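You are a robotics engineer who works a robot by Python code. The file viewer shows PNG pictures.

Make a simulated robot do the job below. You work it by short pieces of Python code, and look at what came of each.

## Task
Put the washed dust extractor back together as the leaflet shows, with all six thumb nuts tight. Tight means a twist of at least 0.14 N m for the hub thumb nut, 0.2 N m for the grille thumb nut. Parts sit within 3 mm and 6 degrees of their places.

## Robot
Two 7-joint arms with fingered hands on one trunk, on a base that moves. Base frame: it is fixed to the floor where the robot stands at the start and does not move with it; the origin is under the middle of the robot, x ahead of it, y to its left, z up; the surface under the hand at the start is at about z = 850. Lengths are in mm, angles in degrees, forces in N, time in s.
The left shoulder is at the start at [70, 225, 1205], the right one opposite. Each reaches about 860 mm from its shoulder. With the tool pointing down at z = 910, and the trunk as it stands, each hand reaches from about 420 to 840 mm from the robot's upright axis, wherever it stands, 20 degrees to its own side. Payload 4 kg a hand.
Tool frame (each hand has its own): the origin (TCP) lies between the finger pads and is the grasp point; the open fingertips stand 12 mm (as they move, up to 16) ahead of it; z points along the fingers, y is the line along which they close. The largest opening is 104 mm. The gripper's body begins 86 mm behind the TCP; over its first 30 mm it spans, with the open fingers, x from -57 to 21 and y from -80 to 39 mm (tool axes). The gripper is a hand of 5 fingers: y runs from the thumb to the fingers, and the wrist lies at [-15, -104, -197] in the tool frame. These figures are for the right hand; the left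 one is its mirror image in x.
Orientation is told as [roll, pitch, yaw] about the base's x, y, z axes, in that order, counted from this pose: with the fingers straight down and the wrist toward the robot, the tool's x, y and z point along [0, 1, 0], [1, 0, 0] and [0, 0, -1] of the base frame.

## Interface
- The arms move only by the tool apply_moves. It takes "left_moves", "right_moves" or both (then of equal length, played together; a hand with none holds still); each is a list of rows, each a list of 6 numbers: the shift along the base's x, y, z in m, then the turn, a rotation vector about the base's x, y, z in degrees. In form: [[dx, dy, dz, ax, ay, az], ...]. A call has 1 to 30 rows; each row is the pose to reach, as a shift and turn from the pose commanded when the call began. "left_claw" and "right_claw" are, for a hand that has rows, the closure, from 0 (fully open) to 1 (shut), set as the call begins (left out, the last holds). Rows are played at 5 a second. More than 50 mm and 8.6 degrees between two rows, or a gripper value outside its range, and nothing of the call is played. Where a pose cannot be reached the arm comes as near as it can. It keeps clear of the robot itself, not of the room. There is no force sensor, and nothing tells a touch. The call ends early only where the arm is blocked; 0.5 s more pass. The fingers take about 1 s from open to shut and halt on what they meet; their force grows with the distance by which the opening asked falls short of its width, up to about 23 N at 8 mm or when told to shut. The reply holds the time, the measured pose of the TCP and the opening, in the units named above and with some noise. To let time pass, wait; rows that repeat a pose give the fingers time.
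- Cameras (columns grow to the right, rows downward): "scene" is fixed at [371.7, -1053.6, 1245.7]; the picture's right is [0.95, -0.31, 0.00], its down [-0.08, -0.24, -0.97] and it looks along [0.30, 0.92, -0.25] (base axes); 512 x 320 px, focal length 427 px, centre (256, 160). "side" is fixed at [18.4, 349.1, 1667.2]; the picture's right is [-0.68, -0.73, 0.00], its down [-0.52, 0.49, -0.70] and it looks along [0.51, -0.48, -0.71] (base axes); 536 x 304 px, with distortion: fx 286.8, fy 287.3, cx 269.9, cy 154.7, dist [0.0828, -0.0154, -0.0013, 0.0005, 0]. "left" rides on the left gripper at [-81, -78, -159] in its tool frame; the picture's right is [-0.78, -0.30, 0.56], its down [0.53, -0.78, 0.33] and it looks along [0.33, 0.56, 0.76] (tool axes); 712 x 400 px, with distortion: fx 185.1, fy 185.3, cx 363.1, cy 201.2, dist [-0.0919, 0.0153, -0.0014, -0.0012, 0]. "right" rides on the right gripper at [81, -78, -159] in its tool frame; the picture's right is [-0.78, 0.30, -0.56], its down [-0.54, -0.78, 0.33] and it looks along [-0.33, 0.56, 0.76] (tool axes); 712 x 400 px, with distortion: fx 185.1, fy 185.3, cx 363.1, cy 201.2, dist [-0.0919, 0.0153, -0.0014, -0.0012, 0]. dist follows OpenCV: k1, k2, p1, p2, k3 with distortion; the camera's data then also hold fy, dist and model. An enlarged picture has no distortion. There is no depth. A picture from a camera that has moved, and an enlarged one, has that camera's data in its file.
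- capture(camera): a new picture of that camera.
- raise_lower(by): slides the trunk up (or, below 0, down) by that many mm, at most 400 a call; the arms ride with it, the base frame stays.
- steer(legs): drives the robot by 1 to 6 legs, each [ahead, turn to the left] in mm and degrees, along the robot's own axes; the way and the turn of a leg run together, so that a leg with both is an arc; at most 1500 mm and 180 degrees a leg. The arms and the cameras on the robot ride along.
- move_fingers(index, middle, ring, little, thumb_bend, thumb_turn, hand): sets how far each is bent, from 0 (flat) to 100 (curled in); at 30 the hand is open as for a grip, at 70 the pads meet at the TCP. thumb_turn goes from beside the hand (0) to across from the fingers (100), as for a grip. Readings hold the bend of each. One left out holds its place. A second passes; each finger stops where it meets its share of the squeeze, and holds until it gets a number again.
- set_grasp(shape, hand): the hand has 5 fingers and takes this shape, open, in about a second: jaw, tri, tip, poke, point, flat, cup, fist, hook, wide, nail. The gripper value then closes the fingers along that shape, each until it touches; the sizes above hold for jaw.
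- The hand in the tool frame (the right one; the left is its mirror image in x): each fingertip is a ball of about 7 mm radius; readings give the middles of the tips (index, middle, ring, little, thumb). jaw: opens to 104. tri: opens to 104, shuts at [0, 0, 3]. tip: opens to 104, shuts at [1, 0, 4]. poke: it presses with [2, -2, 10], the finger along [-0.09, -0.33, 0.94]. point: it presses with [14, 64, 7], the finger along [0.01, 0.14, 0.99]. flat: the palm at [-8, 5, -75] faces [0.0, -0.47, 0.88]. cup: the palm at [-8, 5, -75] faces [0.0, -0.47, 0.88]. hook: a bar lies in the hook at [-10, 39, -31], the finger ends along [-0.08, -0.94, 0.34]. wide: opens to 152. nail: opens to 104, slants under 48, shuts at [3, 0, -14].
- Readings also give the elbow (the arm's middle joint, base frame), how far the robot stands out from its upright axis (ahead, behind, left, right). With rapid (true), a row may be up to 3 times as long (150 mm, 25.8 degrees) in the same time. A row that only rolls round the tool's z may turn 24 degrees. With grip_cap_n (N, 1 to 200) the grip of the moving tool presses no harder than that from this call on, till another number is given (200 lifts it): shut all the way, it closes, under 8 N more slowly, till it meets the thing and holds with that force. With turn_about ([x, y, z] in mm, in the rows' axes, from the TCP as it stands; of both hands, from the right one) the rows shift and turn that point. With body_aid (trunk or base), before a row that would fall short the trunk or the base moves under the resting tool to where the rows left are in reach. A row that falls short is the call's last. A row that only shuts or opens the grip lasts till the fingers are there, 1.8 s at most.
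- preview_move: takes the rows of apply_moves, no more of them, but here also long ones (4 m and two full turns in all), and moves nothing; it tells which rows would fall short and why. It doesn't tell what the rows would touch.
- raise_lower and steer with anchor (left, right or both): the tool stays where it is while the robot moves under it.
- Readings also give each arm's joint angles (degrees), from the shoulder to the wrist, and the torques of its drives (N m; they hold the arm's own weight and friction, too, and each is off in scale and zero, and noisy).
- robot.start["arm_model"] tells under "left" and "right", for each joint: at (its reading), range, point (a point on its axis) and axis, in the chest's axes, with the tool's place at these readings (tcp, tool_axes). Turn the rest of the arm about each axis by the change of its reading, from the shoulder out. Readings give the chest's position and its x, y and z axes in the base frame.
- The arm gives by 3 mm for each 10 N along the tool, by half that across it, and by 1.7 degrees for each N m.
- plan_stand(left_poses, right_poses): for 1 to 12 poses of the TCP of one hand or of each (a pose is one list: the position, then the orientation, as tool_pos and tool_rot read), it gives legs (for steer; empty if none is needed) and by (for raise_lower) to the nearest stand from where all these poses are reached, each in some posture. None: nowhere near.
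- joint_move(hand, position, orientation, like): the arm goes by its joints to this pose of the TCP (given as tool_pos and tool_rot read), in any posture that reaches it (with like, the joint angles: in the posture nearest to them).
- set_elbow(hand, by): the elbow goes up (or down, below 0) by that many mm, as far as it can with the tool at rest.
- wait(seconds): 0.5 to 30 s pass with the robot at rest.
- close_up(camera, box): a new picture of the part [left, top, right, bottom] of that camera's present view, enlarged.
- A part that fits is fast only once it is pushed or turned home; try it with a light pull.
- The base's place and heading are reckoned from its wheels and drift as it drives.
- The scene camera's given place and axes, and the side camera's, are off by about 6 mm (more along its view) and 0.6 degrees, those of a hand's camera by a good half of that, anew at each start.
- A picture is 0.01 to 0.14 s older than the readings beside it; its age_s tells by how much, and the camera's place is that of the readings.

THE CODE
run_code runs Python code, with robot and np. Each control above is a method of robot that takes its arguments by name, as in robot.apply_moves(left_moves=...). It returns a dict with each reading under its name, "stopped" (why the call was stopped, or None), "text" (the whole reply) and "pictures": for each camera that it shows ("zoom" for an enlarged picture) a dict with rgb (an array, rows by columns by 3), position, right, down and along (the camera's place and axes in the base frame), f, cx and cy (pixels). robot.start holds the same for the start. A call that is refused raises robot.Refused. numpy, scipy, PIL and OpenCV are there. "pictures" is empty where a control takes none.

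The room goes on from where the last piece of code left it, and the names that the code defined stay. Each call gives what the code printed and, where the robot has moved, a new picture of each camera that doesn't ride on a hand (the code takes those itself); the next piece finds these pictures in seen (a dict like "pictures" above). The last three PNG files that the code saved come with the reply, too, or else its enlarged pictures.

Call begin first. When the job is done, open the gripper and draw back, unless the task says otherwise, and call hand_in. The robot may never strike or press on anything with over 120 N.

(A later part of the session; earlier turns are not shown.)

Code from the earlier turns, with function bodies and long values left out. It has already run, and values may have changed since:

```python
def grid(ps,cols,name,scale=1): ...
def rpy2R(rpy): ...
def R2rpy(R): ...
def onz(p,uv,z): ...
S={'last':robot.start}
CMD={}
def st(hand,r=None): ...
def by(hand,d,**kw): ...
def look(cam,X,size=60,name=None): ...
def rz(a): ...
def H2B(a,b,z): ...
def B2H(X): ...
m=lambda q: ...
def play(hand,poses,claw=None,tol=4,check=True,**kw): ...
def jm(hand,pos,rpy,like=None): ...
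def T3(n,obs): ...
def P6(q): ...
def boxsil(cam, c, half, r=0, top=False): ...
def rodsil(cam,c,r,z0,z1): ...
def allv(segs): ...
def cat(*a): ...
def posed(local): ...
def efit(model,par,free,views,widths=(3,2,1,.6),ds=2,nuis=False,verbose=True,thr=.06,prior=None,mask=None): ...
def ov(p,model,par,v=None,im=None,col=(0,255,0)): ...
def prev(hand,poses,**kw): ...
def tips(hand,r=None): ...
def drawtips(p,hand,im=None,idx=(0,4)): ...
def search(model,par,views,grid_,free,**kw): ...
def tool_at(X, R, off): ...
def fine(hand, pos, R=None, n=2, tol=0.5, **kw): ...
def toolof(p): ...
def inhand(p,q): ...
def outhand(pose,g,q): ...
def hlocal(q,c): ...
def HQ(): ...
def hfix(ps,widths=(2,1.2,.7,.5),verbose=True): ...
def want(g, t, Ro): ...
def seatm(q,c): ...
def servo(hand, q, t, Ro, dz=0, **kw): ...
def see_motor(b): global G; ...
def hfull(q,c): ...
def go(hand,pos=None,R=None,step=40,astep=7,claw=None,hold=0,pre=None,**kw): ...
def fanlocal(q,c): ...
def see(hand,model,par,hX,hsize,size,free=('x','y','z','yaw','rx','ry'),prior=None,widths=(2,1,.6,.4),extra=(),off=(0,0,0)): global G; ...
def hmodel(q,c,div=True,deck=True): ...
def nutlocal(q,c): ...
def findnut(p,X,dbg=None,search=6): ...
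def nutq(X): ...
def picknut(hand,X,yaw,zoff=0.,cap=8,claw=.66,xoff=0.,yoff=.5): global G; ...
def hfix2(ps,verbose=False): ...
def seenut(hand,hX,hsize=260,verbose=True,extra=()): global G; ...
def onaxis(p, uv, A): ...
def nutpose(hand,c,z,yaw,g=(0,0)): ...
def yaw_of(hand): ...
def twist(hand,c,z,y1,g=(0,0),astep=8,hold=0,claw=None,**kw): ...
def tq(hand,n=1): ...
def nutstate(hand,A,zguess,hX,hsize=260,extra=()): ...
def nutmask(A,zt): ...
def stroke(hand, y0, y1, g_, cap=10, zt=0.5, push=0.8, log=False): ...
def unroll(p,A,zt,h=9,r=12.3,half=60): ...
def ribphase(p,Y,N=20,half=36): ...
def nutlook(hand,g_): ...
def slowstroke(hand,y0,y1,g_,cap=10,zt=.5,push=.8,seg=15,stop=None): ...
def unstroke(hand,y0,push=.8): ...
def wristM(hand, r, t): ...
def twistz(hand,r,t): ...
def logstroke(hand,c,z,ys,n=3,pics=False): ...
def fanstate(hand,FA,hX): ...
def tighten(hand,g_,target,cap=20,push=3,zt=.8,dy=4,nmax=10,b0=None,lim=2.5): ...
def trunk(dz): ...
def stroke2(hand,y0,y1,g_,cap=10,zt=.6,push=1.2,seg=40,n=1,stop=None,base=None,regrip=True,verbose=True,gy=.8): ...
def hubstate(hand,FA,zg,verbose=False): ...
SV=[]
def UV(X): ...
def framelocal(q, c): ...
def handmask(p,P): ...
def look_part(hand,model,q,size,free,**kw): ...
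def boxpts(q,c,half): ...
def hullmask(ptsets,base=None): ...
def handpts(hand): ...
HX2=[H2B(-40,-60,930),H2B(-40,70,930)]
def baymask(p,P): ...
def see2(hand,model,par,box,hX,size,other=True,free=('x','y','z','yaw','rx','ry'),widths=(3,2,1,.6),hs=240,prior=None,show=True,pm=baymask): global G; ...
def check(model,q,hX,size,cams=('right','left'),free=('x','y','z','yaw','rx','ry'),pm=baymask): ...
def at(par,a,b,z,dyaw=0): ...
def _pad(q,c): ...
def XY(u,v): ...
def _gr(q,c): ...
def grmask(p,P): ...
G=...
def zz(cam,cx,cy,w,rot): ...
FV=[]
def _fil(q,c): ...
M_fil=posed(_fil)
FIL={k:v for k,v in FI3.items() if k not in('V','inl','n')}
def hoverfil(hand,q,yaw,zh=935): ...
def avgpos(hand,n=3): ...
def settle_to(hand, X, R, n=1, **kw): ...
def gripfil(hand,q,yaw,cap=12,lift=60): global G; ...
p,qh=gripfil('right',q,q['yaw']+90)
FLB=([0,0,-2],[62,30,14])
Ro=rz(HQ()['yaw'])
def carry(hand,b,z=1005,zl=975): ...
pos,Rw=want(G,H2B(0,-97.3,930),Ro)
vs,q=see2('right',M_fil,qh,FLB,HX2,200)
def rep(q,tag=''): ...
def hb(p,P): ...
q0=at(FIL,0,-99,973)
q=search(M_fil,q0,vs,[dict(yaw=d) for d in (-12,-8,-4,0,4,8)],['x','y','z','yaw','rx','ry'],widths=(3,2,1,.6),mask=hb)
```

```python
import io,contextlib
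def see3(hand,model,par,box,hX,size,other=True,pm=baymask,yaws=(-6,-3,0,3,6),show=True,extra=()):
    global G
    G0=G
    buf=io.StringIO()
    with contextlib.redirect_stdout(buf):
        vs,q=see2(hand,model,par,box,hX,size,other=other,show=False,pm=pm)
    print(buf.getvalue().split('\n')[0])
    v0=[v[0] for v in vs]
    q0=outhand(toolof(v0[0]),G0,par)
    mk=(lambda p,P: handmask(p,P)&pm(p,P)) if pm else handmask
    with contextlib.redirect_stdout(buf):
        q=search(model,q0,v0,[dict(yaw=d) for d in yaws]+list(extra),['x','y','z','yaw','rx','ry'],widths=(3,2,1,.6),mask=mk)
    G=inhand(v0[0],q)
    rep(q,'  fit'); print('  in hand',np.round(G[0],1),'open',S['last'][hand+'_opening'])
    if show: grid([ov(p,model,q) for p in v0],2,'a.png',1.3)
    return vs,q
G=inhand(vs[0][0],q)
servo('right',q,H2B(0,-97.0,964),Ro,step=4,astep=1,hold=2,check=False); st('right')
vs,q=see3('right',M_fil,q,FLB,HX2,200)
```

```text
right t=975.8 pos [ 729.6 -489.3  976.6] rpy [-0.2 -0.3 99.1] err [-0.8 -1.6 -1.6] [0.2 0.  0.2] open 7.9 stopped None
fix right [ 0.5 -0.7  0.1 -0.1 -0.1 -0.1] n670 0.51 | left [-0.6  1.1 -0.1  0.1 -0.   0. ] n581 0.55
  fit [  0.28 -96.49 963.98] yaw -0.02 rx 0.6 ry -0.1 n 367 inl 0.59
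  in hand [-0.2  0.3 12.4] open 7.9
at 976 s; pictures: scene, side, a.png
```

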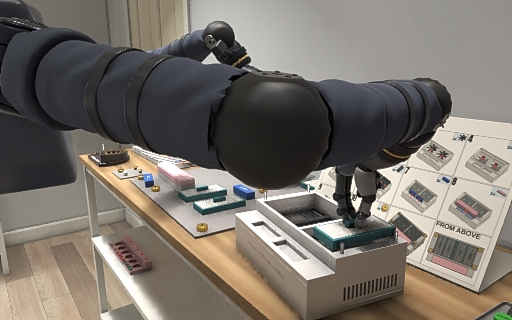

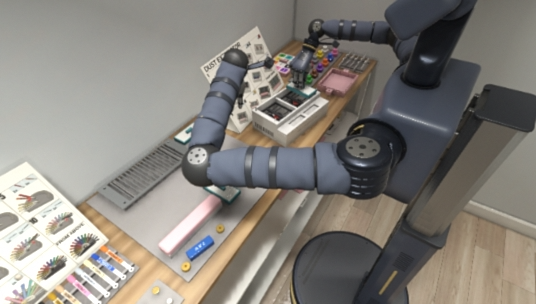

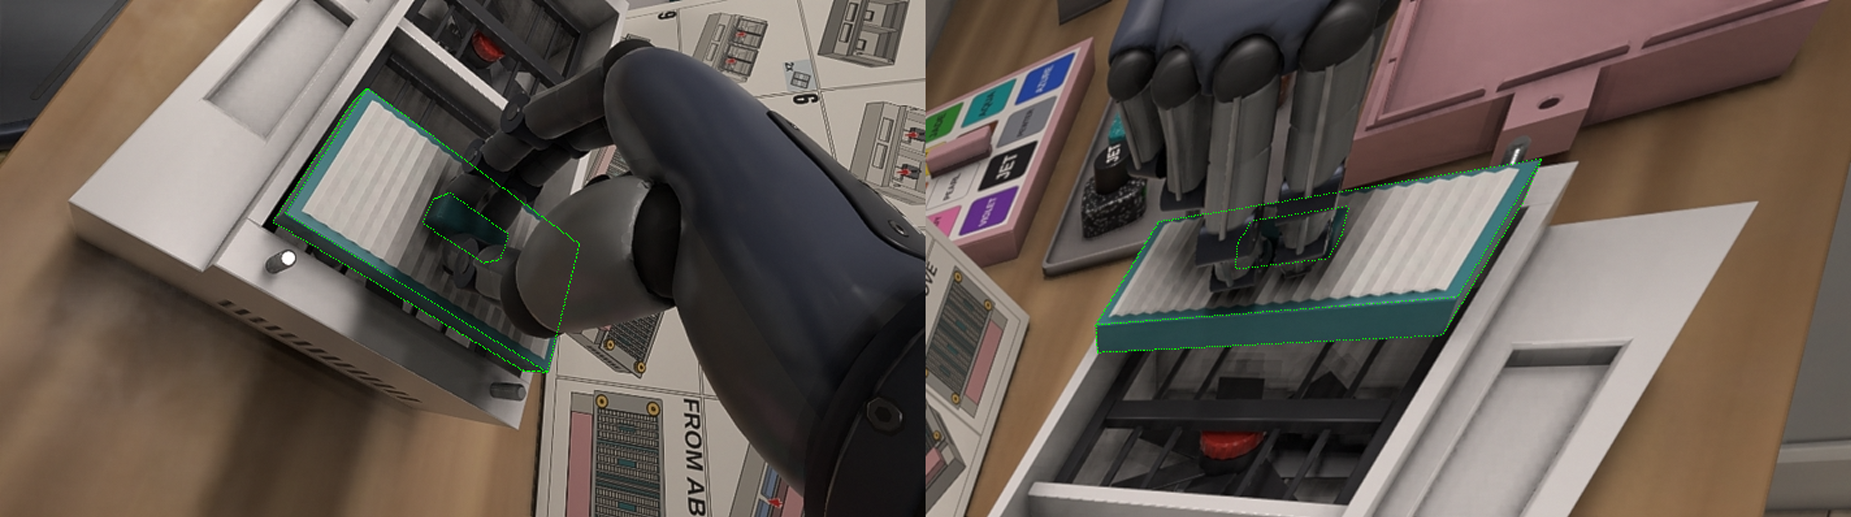

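```python
servo('right',q,H2B(0,-96.3,950),Ro,step=4,astep=1,hold=1,check=False); st('right')
vs,q=see3('right',M_fil,q,FLB,HX2,200)
if abs(B2H([q['x'],q['y'],q['z']])[2]-950)<2 and abs(q['rx'])<3 and abs(q['ry'])<3:
    servo('right',q,H2B(0,-97.2,934),Ro,step=4,astep=1,hold=1,check=False); st('right')
    vs,q=see3('right',M_fil,q,FLB,HX2,200)
```

```text
right t=977.0 pos [ 731.1 -488.5  963.7] rpy [-0.1  0.2 98.9] err [ 1.  -1.1 -0.5] [ 0.2  0.  -0.1] open 6.8 stopped None
fix right [ 0.1 -1.8 -0.4  0.   0.  -0. ] n628 0.63 | left [-0.4  1.6 -0.3 -0.   0.   0. ] n599 0.59
  fit [  0.01 -96.96 949.76] yaw 1.87 rx 0.6 ry 0.8 n 311 inl 0.57
  in hand [ 0.1  0.1 12.2] open 6.8
right t=978.1 pos [ 729.7 -488.8  946.8] rpy [-1.  1. 97.] err [-0.2 -1.2 -1.6] [ 0.1 -0.1 -0.1] open 6.5 stopped None
fix right [-0.2 -1.6 -0.5  0.  -0.   0. ] n640 0.64 | left [-0.5  1.4 -0.2  0.   0.   0. ] n638 0.57
  fit [ -0.92 -97.   933.33] yaw 1.49 rx 1.0 ry -0.6 n 201 inl 0.54
  in hand [ 0.2  0.4 12.5] open 6.5
at 978 s; pictures: scene, side, a.png
```

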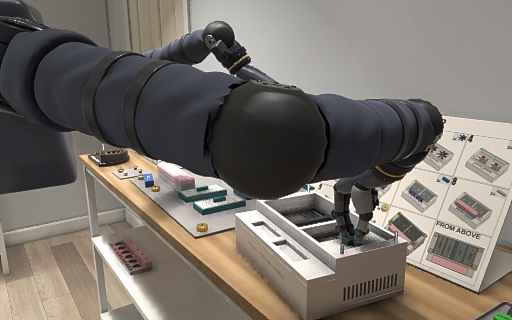

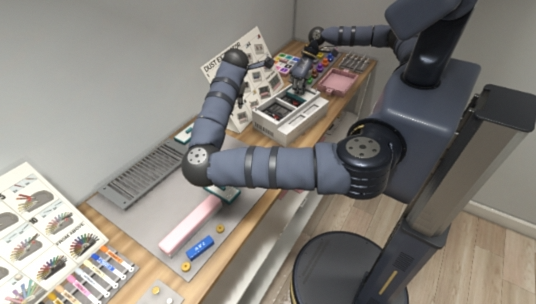

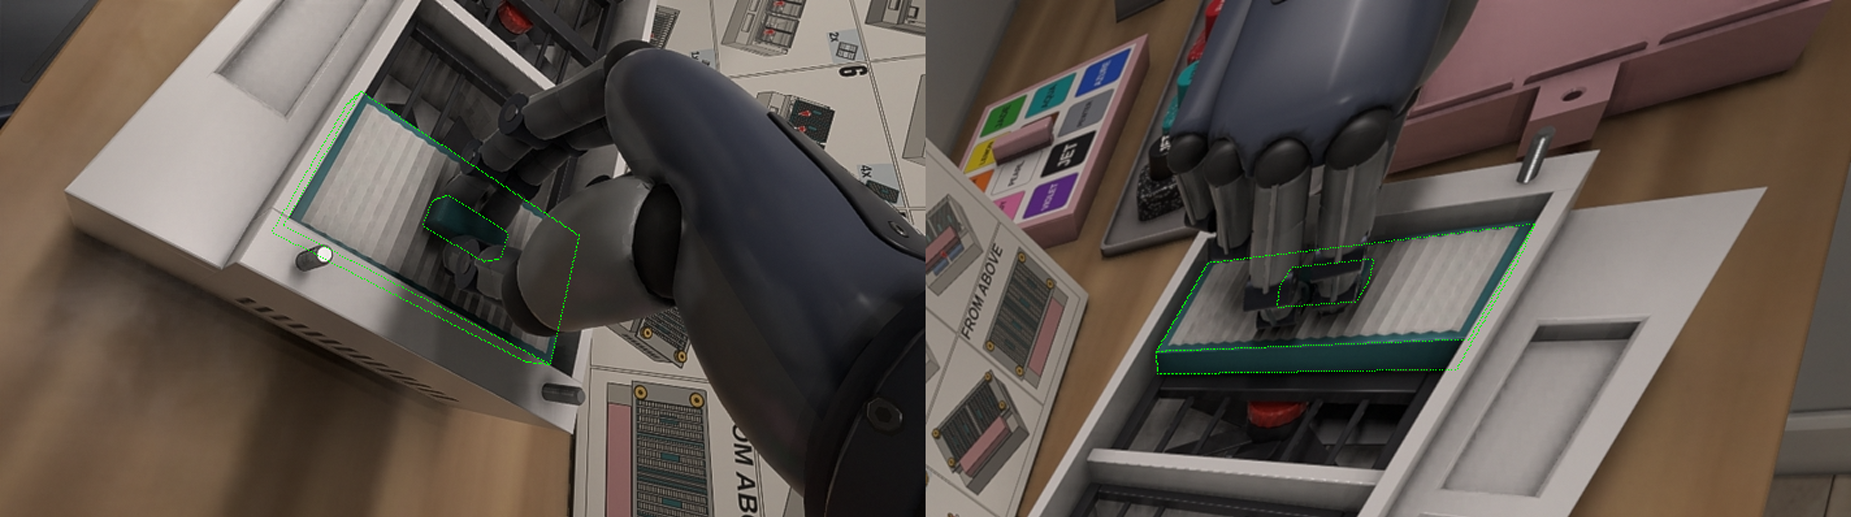

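```python
servo('right',q,H2B(0,-97.5,930.6),Ro,step=2,astep=1,hold=1,check=False); st('right')
vs,q=see3('right',M_fil,q,FLB,HX2,200)
go('right',CMD['right'][0]-[0,0,1.0],CMD['right'][1],hold=1,check=False); st('right')
go('right',CMD['right'][0],CMD['right'][1],claw=0.82,hold=4,check=False); st('right'); print(S['last']['right_fingertips'])
go('right',CMD['right'][0]+[0,0,14],CMD['right'][1],step=5,check=False); go('right',CMD['right'][0]+[0,0,70],[0,0,96],step=20,hold=1,check=False)
r=check(M_fil,at(FIL,0,-97.3,930.3),HX2,200)
```

```text
right t=978.9 pos [ 732.1 -488.3  943.6] rpy [-0.3  2.  95.6] err [ 1.1 -0.6 -2.1] [ 0.1  0.1 -0. ] open 7.0 stopped None
fix right [-0.6 -1.7 -0.4 -0.  -0.1 -0. ] n635 0.65 | left [-0.5  1.5 -0.3  0.   0.   0. ] n630 0.60
  fit [  0.25 -96.86 930.85] yaw -0.30 rx 1.8 ry -0.5 n 199 inl 0.50
  in hand [ 0.5  0.5 12.4] open 7.0
right t=979.6 pos [ 732.2 -488.8  943.1] rpy [-0.3  2.  95.6] err [ 1.2 -1.1 -1.6] [ 0.1  0.1 -0. ] open 7.1 stopped None
right t=981.9 pos [ 732.2 -488.5  943.5] rpy [-0.4  1.8 95.6] err [ 1.2 -0.8 -1.2] [ 0.3 -0.   0. ] open 20.7 stopped None
[[10.4, 15.9, 4.1], [-7.2, 15.3, 2.7], [-24.9, -4.5, -66.1], [-37.6, -4.8, -70.7], [0.1, -17.3, 2.4]]
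[  0.04 -96.7  930.77] yaw -0.98 rx -0.1 ry -0.1 n 266 inl 0.66
at 984 s; pictures: scene, side, a.png
```

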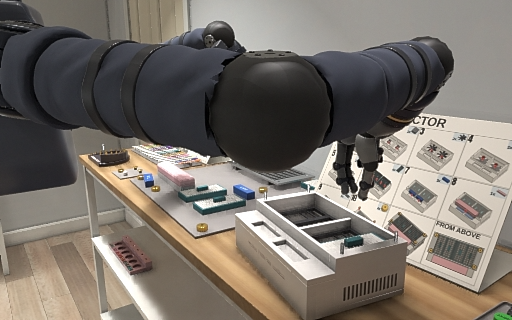

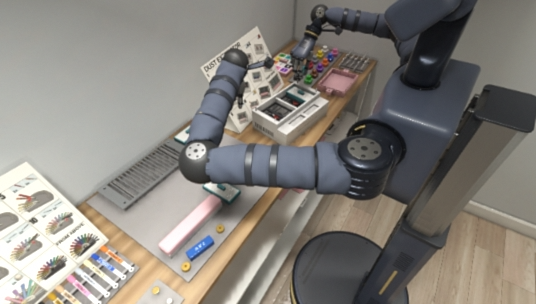

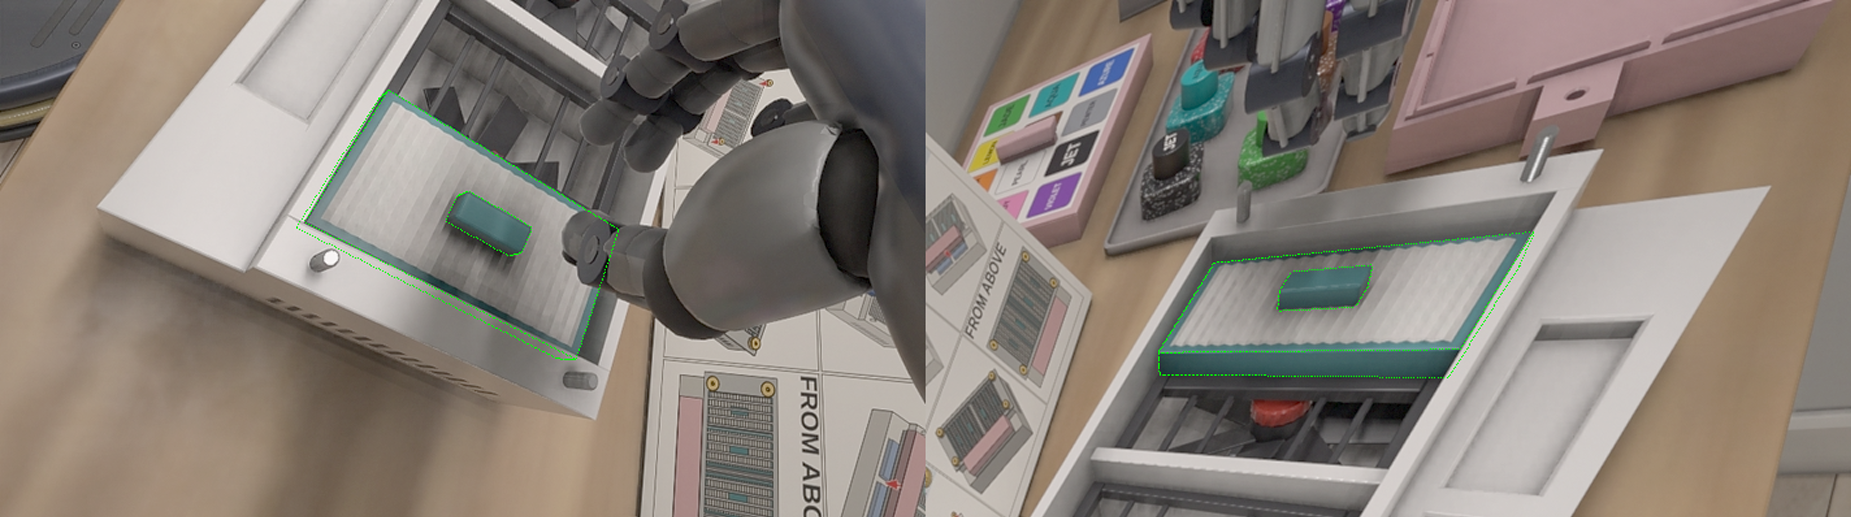

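```python
go('left',[690,150,1080],[0,0,-20],check=False); go('left',[640,290,1080],[0,0,-20],check=False)
v2=[FV[0]['f2'],FV[1]['f2']]
q=search(M_fil,dict(FIL,x=606,y=-37),v2,[dict(x=dx,y=dy) for dx in(-6,0,6) for dy in (-8,0,8)],['x','y','yaw'],widths=(4,3,2,1,.6)); F2q=q
prev('right',[(np.array([700,-400,1020.]),rpy2R([0,0,98])),(np.array([q['x'],q['y'],1000.]),rpy2R([0,0,q['yaw']+90])),(np.array([q['x'],q['y'],885.]),rpy2R([0,0,q['yaw']+90]))])
go('right',[700,-400,1020],[0,0,98],claw=0.72,check=False); go('right',[q['x'],q['y'],1010],[0,0,q['yaw']+90],check=False)
p,q=hoverfil('right',q,q['yaw']+90)
grid([ov(p,M_fil,q),look('scene',[q['x'],q['y'],900],200)],2,'a.png',1.2)
```

```text
{'x': 605.32, 'y': -43.89, 'yaw': 13.18} 382 0.54
right every row is in reach
right fingertips at the last pose, as now bent (base frame): [[593.0, -30.0, 880.0], [610.0, -26.0, 880.0], [631.0, -46.0, 939.0], [643.0, -44.0, 946.0], [608.0, -62.0, 881.0]]
right t=992.6 pos [605.6 -44.2 933.3] rpy [  0.2  -0.1 103. ] err [ 0.3 -0.3 -1.7] [ 0.1  0.2 -0.2] open 25.3 stopped None
{'x': 605.97, 'y': -44.37, 'yaw': 13.27} n 198 med 0.096 inl 0.74
at 993 s; pictures: scene, side, a.png
```

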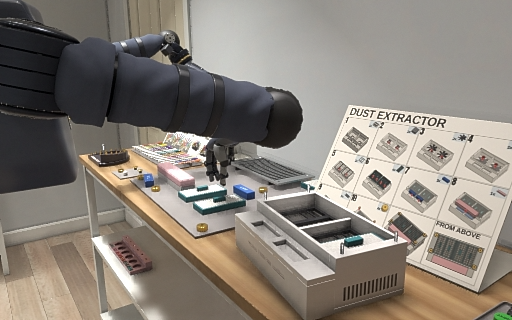

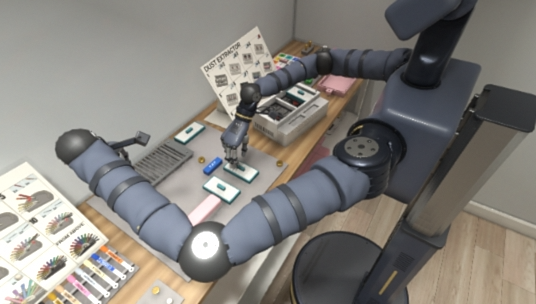

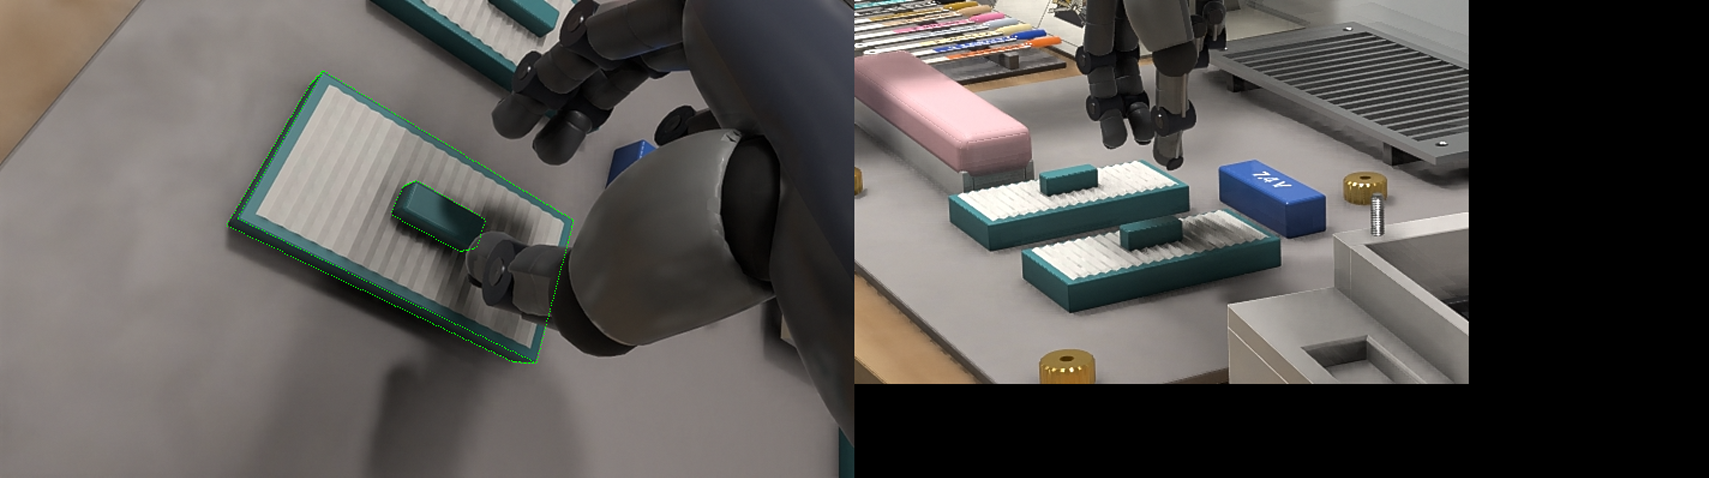

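```python
def gripfil(hand,q,yaw,cap=12,lift=60,claw=1.0):
    global G
    X=np.array([q['x'],q['y'],885.5]); R=[0,0,yaw]
    go(hand,X+[0,0,14],R,step=15,hold=1,check=False)
    settle_to(hand,X,R,step=5); st(hand)
    go(hand,CMD[hand][0],R,claw=claw,hold=3,grip_cap_n=cap,check=False); st(hand)
    go(hand,CMD[hand][0]+[0,0,16],R,step=6,check=False); go(hand,CMD[hand][0]+[0,0,lift-16],R,step=15,hold=1,check=False); st(hand)
    p=look(hand,[q['x'],q['y'],875+lift],170)
    q2=search(M_fil,dict(q,z=q['z']+lift,rx=0,ry=0),[p],[dict(yaw=d) for d in (-4,0,4)],['x','y','z','yaw','rx','ry'],widths=(3,2,1,.6),mask=handmask)
    G=inhand(p,q2); print(np.round(G[0],1))
    return p,q2
p,qh=gripfil('right',q,q['yaw']+90,cap=200,claw=0.94)
for i in range(4):
    by('right',[0,0,10],hold=2,check=False)
    p=look('right',[qh['x'],qh['y'],qh['z']+10],170)
    qh=search(M_fil,outhand(toolof(p),G,qh),[p],[dict(yaw=d) for d in (-3,0,3)],['x','y','z','yaw','rx','ry'],widths=(3,2,1,.6),mask=handmask); G=inhand(p,qh)
    print(S['last']['right_fingertips'][:2],S['last']['right_opening'])
grid([ov(p,M_fil,qh),look('scene',[qh['x'],qh['y'],qh['z']],200)],2,'a.png',1.2)
```

```text
right t=995.9 pos [605.8 -43.7 887.2] rpy [  0.3  -0.2 103.5] err [-0.4 -1.1  0.8] [0.1 0.3 0.2] open 30.0 stopped None
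right t=997.6 pos [605.7 -43.5 887. ] rpy [  0.3  -0.3 103.5] err [-0.5 -0.9  0.6] [0.2 0.4 0.2] open 9.4 stopped None
right t=999.8 pos [606.8 -44.8 945.3] rpy [  0.4  -0.1 103.4] err [ 0.6 -2.2 -1.1] [0.  0.4 0.1] open 9.4 stopped None
{'x': 607.0, 'y': -44.91, 'z': 934.02, 'yaw': 12.65, 'rx': -0.07, 'ry': 0.58} 149 0.88
[-0.3 -0.1 11.2]
{'x': 607.24, 'y': -44.29, 'z': 943.41, 'yaw': 12.63, 'rx': 0.08, 'ry': 0.49} 148 0.86
[[9.3, 9.1, 3.9], [-8.2, 10.9, 3.3]] 9.4
{'x': 606.74, 'y': -44.9, 'z': 954.51, 'yaw': 12.62, 'rx': 0.55, 'ry': 0.58} 150 0.79
[[9.3, 9.1, 3.9], [-8.2, 10.9, 3.3]] 9.4
{'x': 606.25, 'y': -43.96, 'z': 963.91, 'yaw': 12.74, 'rx': 0.14, 'ry': 0.54} 147 0.88
[[9.3, 9.1, 3.9], [-8.2, 10.9, 3.3]] 9.4
{'x': 606.13, 'y': -44.18, 'z': 973.26, 'yaw': 12.67, 'rx': 0.18, 'ry': 0.46} 148 0.89
[[9.3, 9.1, 3.9], [-8.2, 10.9, 3.3]] 9.5
at 1003 s; pictures: scene, side, a.png
```

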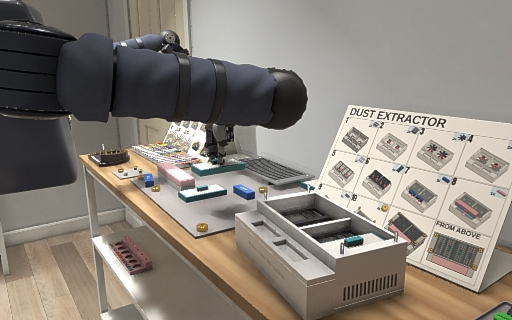

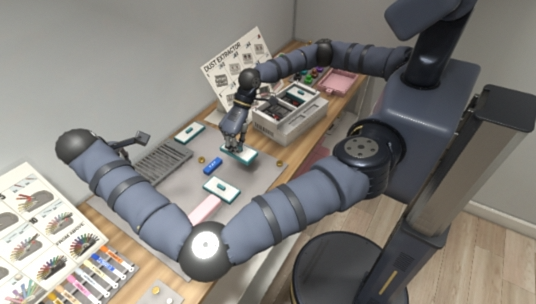

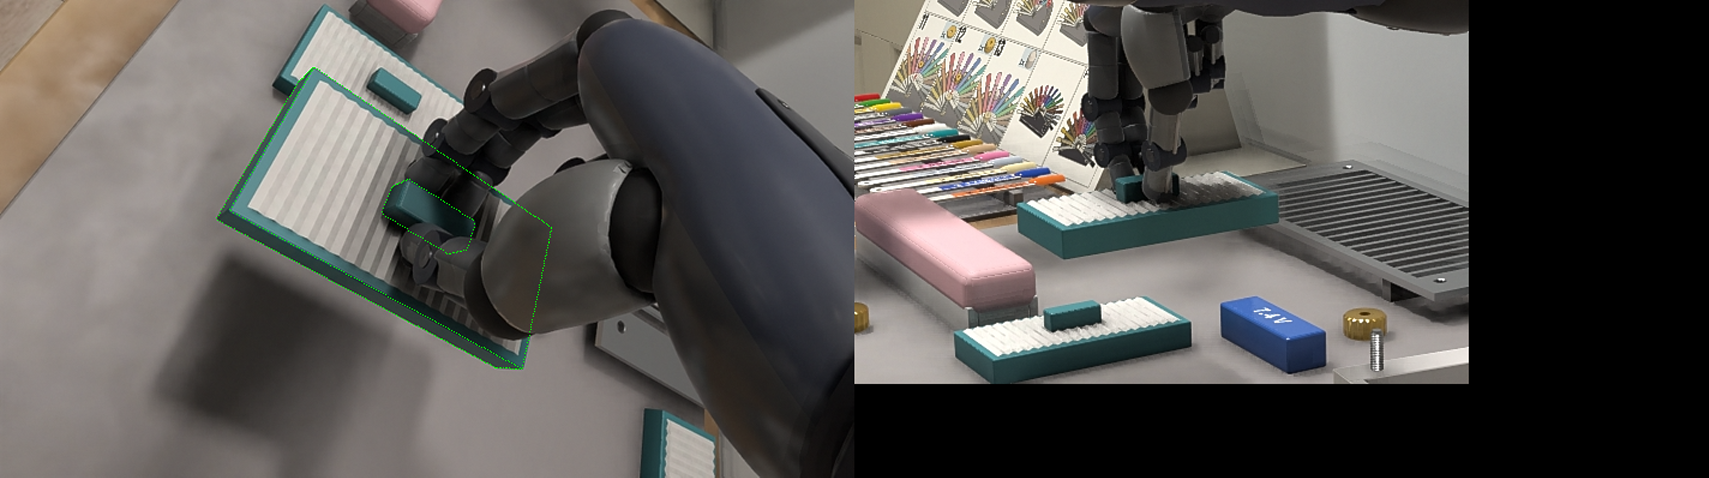

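```python
carry('right',-34.8)
go('left',[690,100,1080],[0,0,-20],check=False); go('left',[700,-110,1080],[0,0,-25],check=False,hold=1)
vs,q=see3('right',M_fil,qh,FLB,HX2,200,yaws=(-2,0,2))
servo('right',q,H2B(0,-34.8,963),Ro,step=4,astep=1,hold=2,check=False); st('right')
vs,q=see3('right',M_fil,q,FLB,HX2,200,yaws=(-2,0,2))
```

```text
right t=1008.3 pos [ 724.6 -429.5  983.9] rpy [-0.2  0.1 96.7] err [ 0.4 -0.8 -2.5] [-0.1 -0.   0.3] open 8.7 stopped None
fix right [ 0.1 -0.4  0.  -0.   0.  -0. ] n541 0.71 | left [-0.4  0.2  0.  -0.1 -0.  -0. ] n637 0.61
  fit [  0.55 -37.17 972.07] yaw -1.08 rx 0.2 ry -1.8 n 377 inl 0.53
  in hand [-1.  -0.2 11.9] open 9.5
right t=1013.0 pos [ 723.8 -426.8  976.6] rpy [ 1.7  0.1 97.4] err [-0.  -0.4 -0.8] [ 0.   0.1 -0.1] open 9.9 stopped None
fix right [ 0.2 -0.7 -0.1 -0.1 -0.   0. ] n530 0.65 | left [-0.3  0.  -0.  -0.1 -0.  -0. ] n632 0.64
  fit [ -0.38 -34.66 963.41] yaw -0.16 rx -0.3 ry 0.3 n 379 inl 0.54
  in hand [-0.9 -0.2 12. ] open 9.9
at 1013 s; pictures: scene, side, a.png
```

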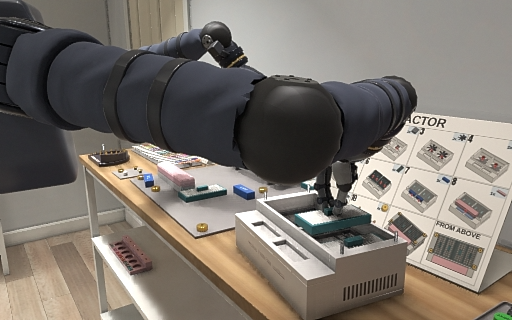

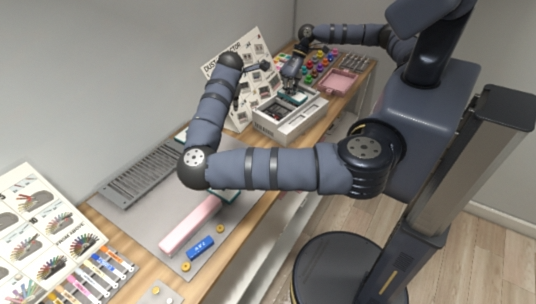

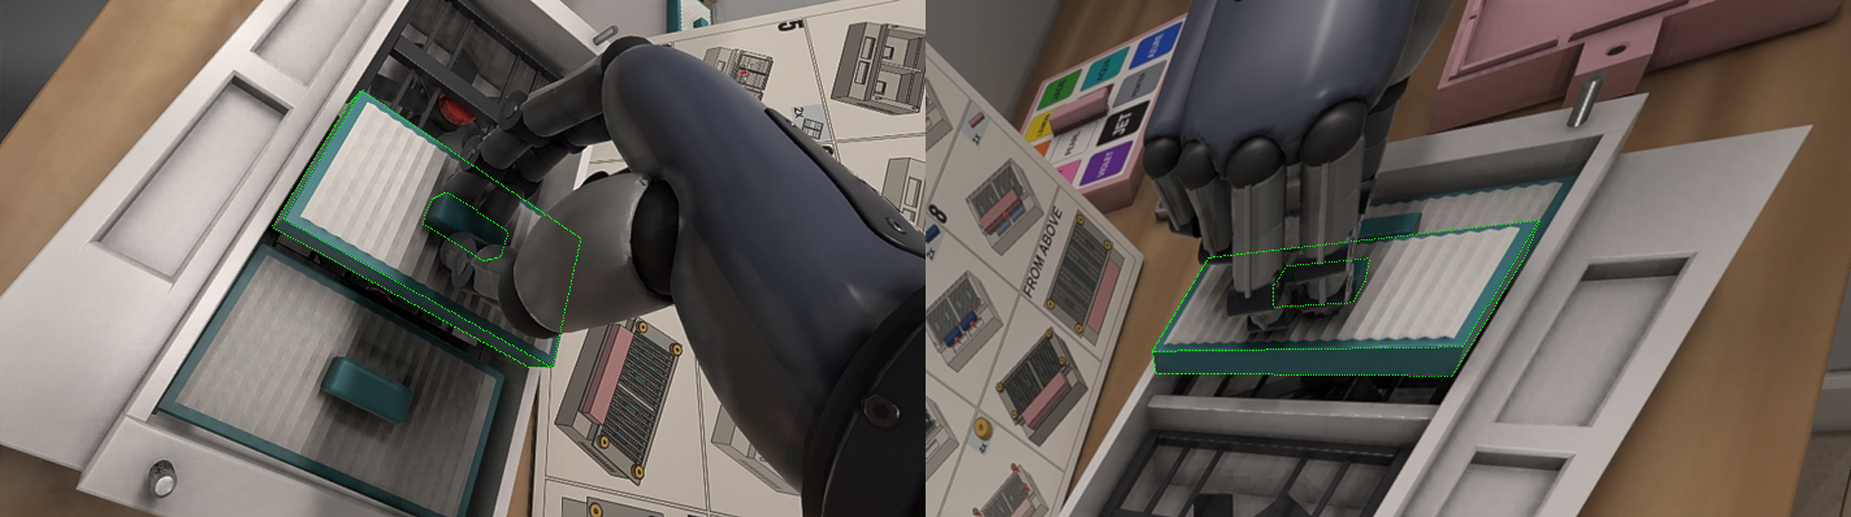

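```python
def lower(hand,model,q,box,a,b,zs,dyaw=0,tol=2.0,other=True,size=200,pm=baymask,hX=None):
    R_=rz(HQ()['yaw']+dyaw)
    for z in zs:
        # keep the part's symmetric flip
        k=round((q['yaw']-HQ()['yaw'])/180); Rk=rz(HQ()['yaw']+dyaw+180*k)
        servo(hand,q,H2B(a,b,z),Rk,step=3,astep=1,hold=1,check=False); st(hand)
        vs,q=see3(hand,model,q,box,hX or HX2,size,yaws=(-2,0,2),other=other,pm=pm)
        if abs(q['z']-z)>tol or abs(q['rx'])>3 or abs(q['ry'])>3: print('STOP at',z); return False,q
    return True,q
ok,q=lower('right',M_fil,q,FLB,0,-35.1,[951,943,932],dyaw=-0.4)
```

```text
right t=1014.3 pos [ 724.3 -427.1  963.5] rpy [ 1.4 -0.2 97.2] err [ 0.1 -0.3 -1.5] [ 0.   0.2 -0.1] open 9.9 stopped None
fix right [ 0.3 -1.8  0.2 -0.1  0.   0. ] n520 0.61 | left [-0.8 -0.1  0.4 -0.  -0.1 -0. ] n543 0.52
  fit [  0.71 -35.58 951.52] yaw -0.20 rx 0.3 ry 0.0 n 379 inl 0.59
  in hand [-0.8 -0.1 11.7] open 9.9
right t=1015.2 pos [ 723.2 -428.   955.8] rpy [ 1.4 -0.2 97.2] err [-0.2 -1.6 -0.6] [0.3 0.2 0.1] open 9.9 stopped None
fix right [ 0.7 -1.2 -0.1 -0.   0.   0.1] n509 0.67 | left [-0.4 -0.   0.1 -0.1 -0.  -0. ] n444 0.67
  fit [ -0.5  -34.96 943.01] yaw -0.28 rx 0.6 ry 0.3 n 274 inl 0.68
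  in hand [-1.2 -0.2 11.8] open 9.9
right t=1016.3 pos [ 722.  -428.5  944.7] rpy [ 1.1  0.5 97. ] err [-1.8 -2.2 -0.7] [0.2 0.2 0.1] open 9.9 stopped None
fix right [ 0.8 -0.5 -0.1 -0.  -0.1 -0. ] n476 0.75 | left [-0.5 -0.   0.3 -0.1 -0.  -0. ] n416 0.65
  fit [ -0.24 -34.69 931.71] yaw 0.54 rx 2.4 ry -0.8 n 194 inl 0.44
  in hand [-1.   0.5 12.2] open 9.9
at 1016 s; pictures: scene, side, a.png
```

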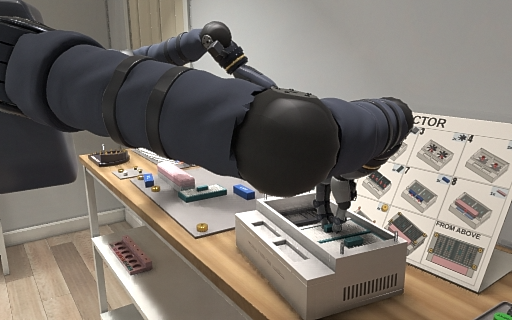

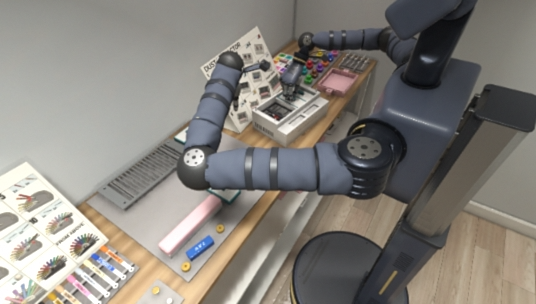

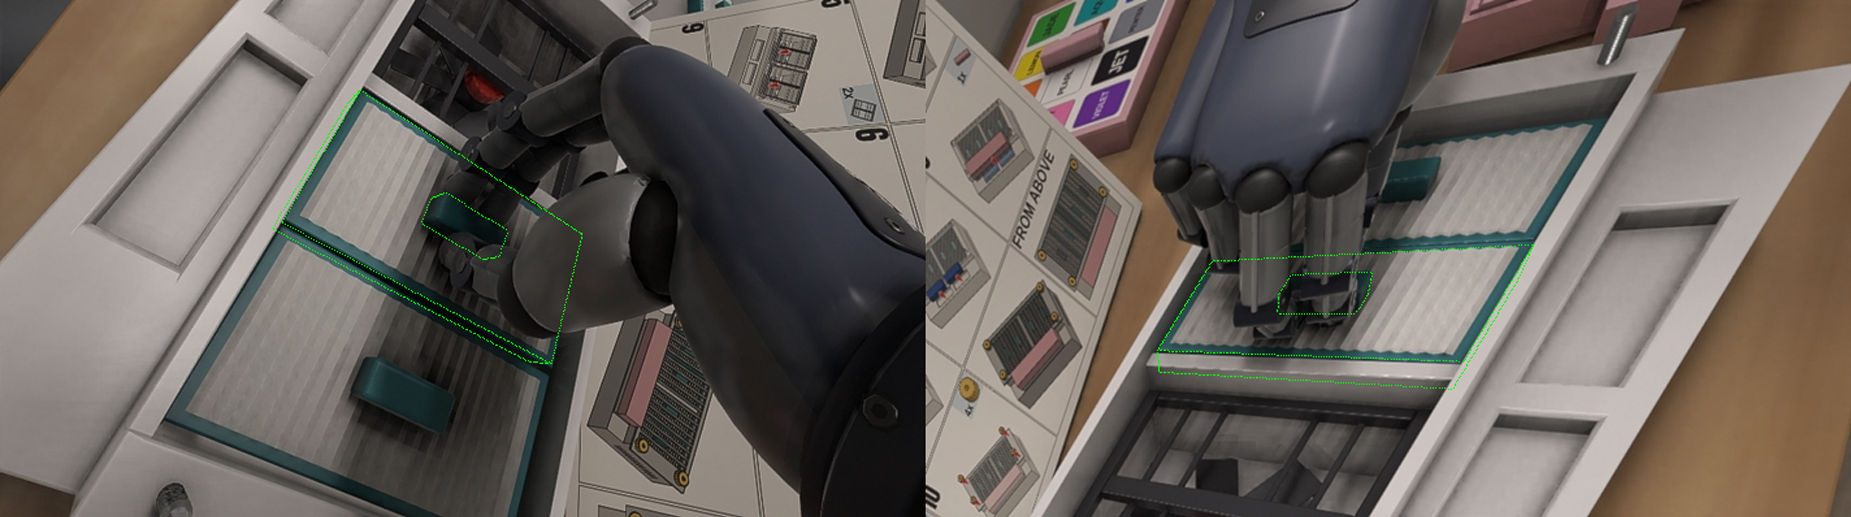

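```python
def letgo(hand,dz=1.5,claw=0.82,up=70):
    go(hand,CMD[hand][0]-[0,0,dz],CMD[hand][1],hold=1,check=False); st(hand)
    go(hand,CMD[hand][0],CMD[hand][1],claw=claw,hold=4,check=False); st(hand)
    go(hand,CMD[hand][0]+[0,0,14],CMD[hand][1],step=5,check=False); go(hand,CMD[hand][0]+[0,0,up],[0,0,R2rpy(CMD[hand][1])[2]],step=20,hold=1,check=False)
letgo('right')
go('right',[700,-560,1080],[0,0,40],check=False,hold=1)
r=check(M_fil,at(FIL,0,-35,930.6),HX2,200)
```

```text
right t=1016.9 pos [ 723.4 -428.1  943.5] rpy [ 1.1  0.5 97. ] err [-0.4 -1.8 -0.4] [0.2 0.2 0.1] open 9.9 stopped None
right t=1018.7 pos [ 723.5 -428.   943.3] rpy [ 1.1  0.5 97. ] err [-0.3 -1.7 -0.6] [0.2 0.2 0.1] open 19.7 stopped None
[ -0.31 -35.13 931.04] yaw -0.51 rx 0.2 ry -0.1 n 259 inl 0.83
at 1024 s; pictures: scene, side, a.png
```

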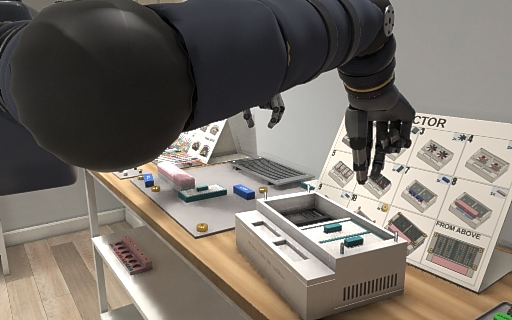

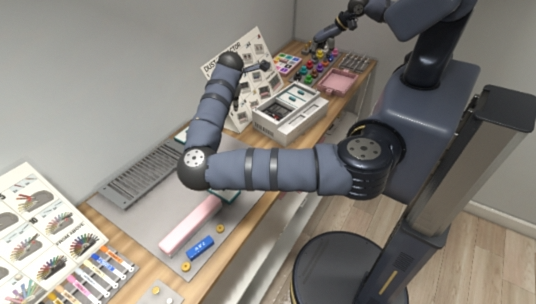

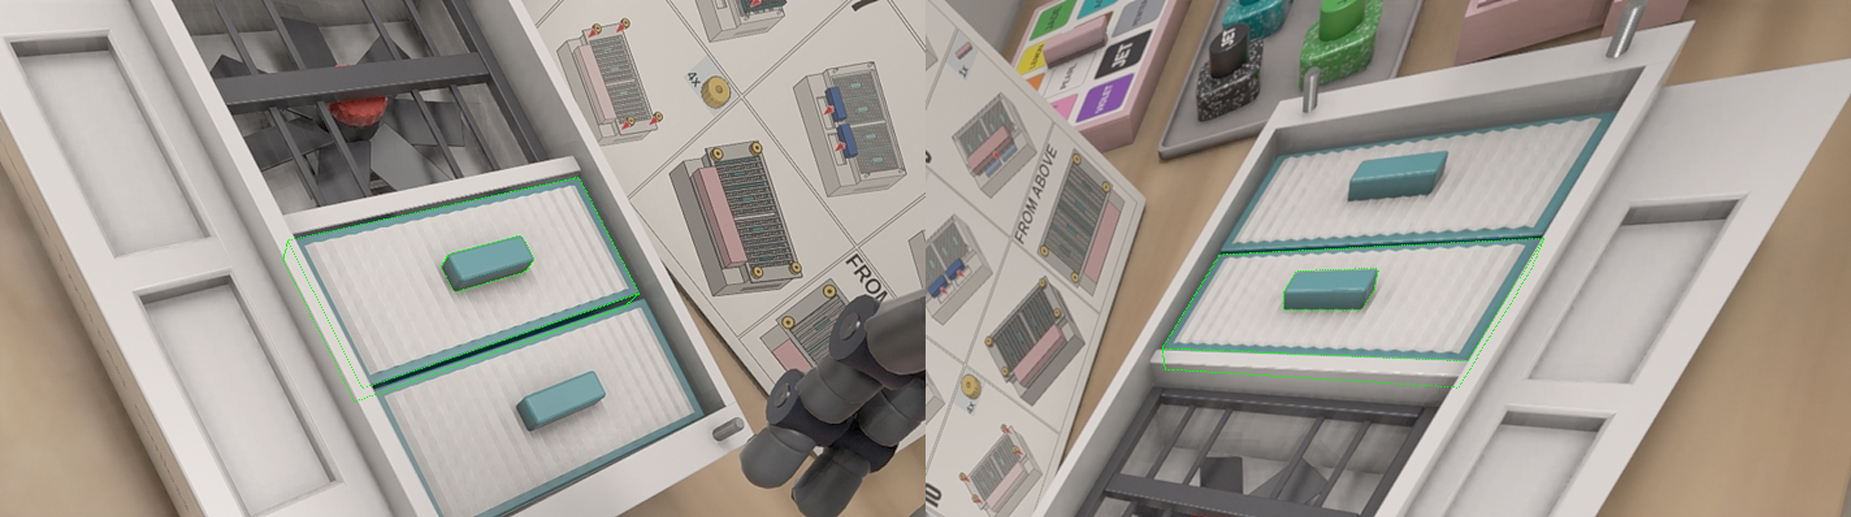

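```python
v4=[s['fi4'] for s in SV if s['fi4'] is not None]
q=search(M_fil,dict(FIL,x=905,y=-40,yaw=103),v4,[dict(x=dx,y=dy) for dx in(-8,0,8) for dy in (-8,0,8)],['x','y','yaw'],widths=(4,3,2,1,.6),mask=handmask); F4q=q
print(UV([q['x'],q['y'],0]))
Rr=rpy2R([0,0,q['yaw']-90])
prev('left',[(np.array([760,0,1030.]),Rr),(np.array([q['x'],q['y'],960.]),Rr),(np.array([q['x'],q['y'],885.]),Rr)])
go('left',[740,0,1040],Rr,claw=0.72,grip_cap_n=200,check=False); go('left',[q['x']-60,q['y']-5,980],Rr,check=False,hold=1); st('left')
p=look('left',[q['x'],q['y'],875],200)
grid([ov(p,M_fil,q),look('side',[880,-100,1000],380),look('scene',[880,-100,980],380)],2,'a.png',1.2)
```

```text
{'x': 916.26, 'y': -32.97, 'yaw': 104.37} 629 0.45
[ 885.38688266 -238.28196124    0.        ]
left every row is in reach
left fingertips at the last pose, as now bent (base frame): [[941.0, -36.0, 882.0], [936.0, -19.0, 882.0], [903.0, -11.0, 941.0], [900.0, 0.0, 948.0], [893.0, -39.0, 883.0]]
left t=1027.0 pos [855.7 -39.3 980.1] rpy [-0.1  0.  14.1] err [-0.6 -1.3  0.1] [-0.1 -0.  -0.3] open 28.2 stopped None
at 1027 s; pictures: scene, side, a.png
```

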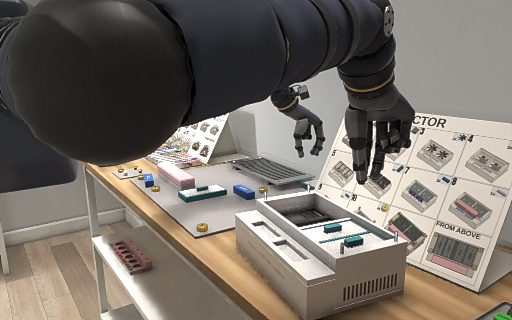

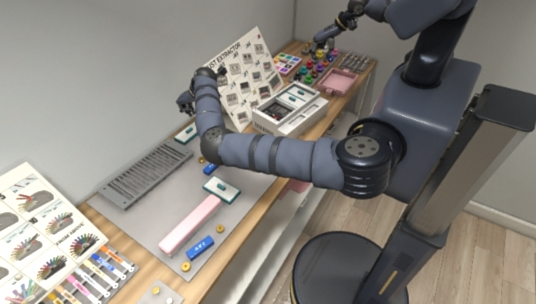

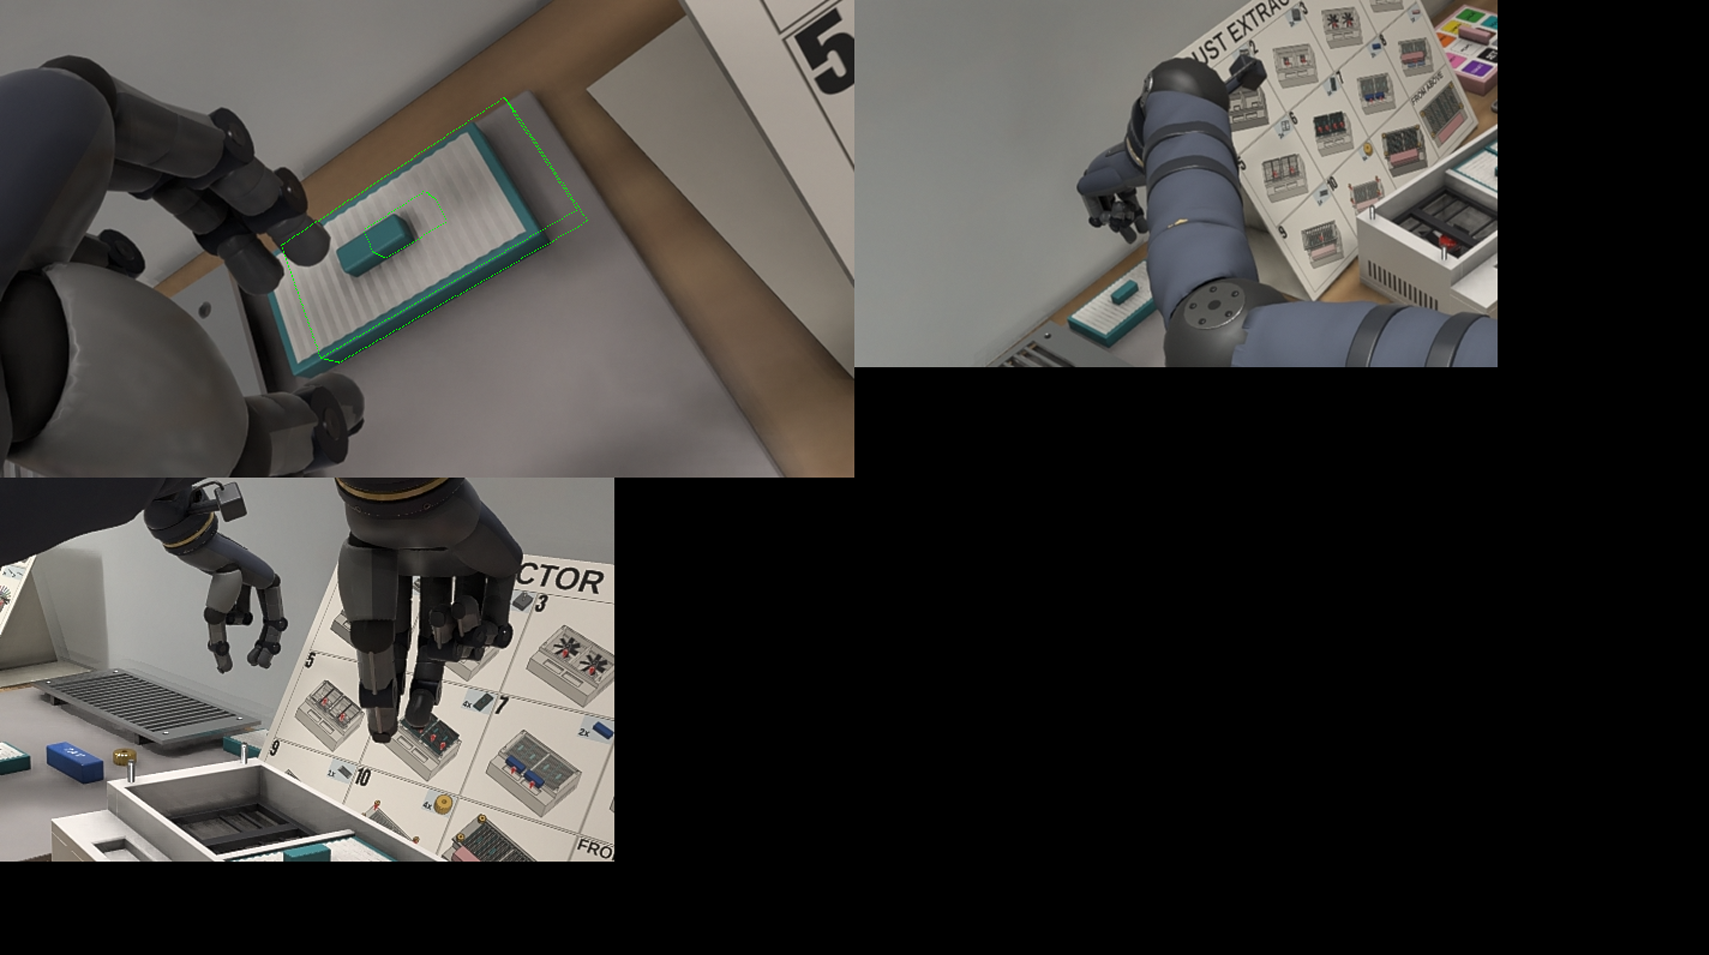

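```python
print([np.round(UV(onz(p,(a/1.2,b/1.2),853)),0) for a,b in [(330,170),(548,2)]], 'leaflet foot',np.round(UV(onz(p,(586/1.2,91/1.2),855)),0))
q=search(M_fil,dict(F4q),[p],[dict(x=-.24*d,y=.97*d) for d in (8,12,16,20)],['x','y','yaw'],widths=(3,2,1,.6),mask=handmask); F4q=q; print(UV([q['x'],q['y'],0]))
go('left',[q['x'],q['y'],975],[0,0,q['yaw']-90],step=15,check=False)
p,q=hoverfil('left',q,q['yaw']-90)
grid([ov(p,M_fil,q),look('side',[880,-60,960],300)],2,'a.png',1.2)
```

```text
[array([ 949., -206.,  853.]), array([ 961., -337.,  853.])] leaflet foot [ 909. -328.  855.]
{'x': 911.49, 'y': -17.81, 'yaw': 104.19} 214 0.67
[ 884.1456755  -222.44091111    0.        ]
left t=1029.5 pos [911.  -17.2 937.6] rpy [-0.1  0.  14.1] err [-0.5  0.6  2.6] [-0.1 -0.  -0.1] open 28.2 stopped None
{'x': 912.14, 'y': -17.35, 'yaw': 104.44} n 207 med 0.105 inl 0.79
at 1029 s; pictures: scene, side, a.png
```

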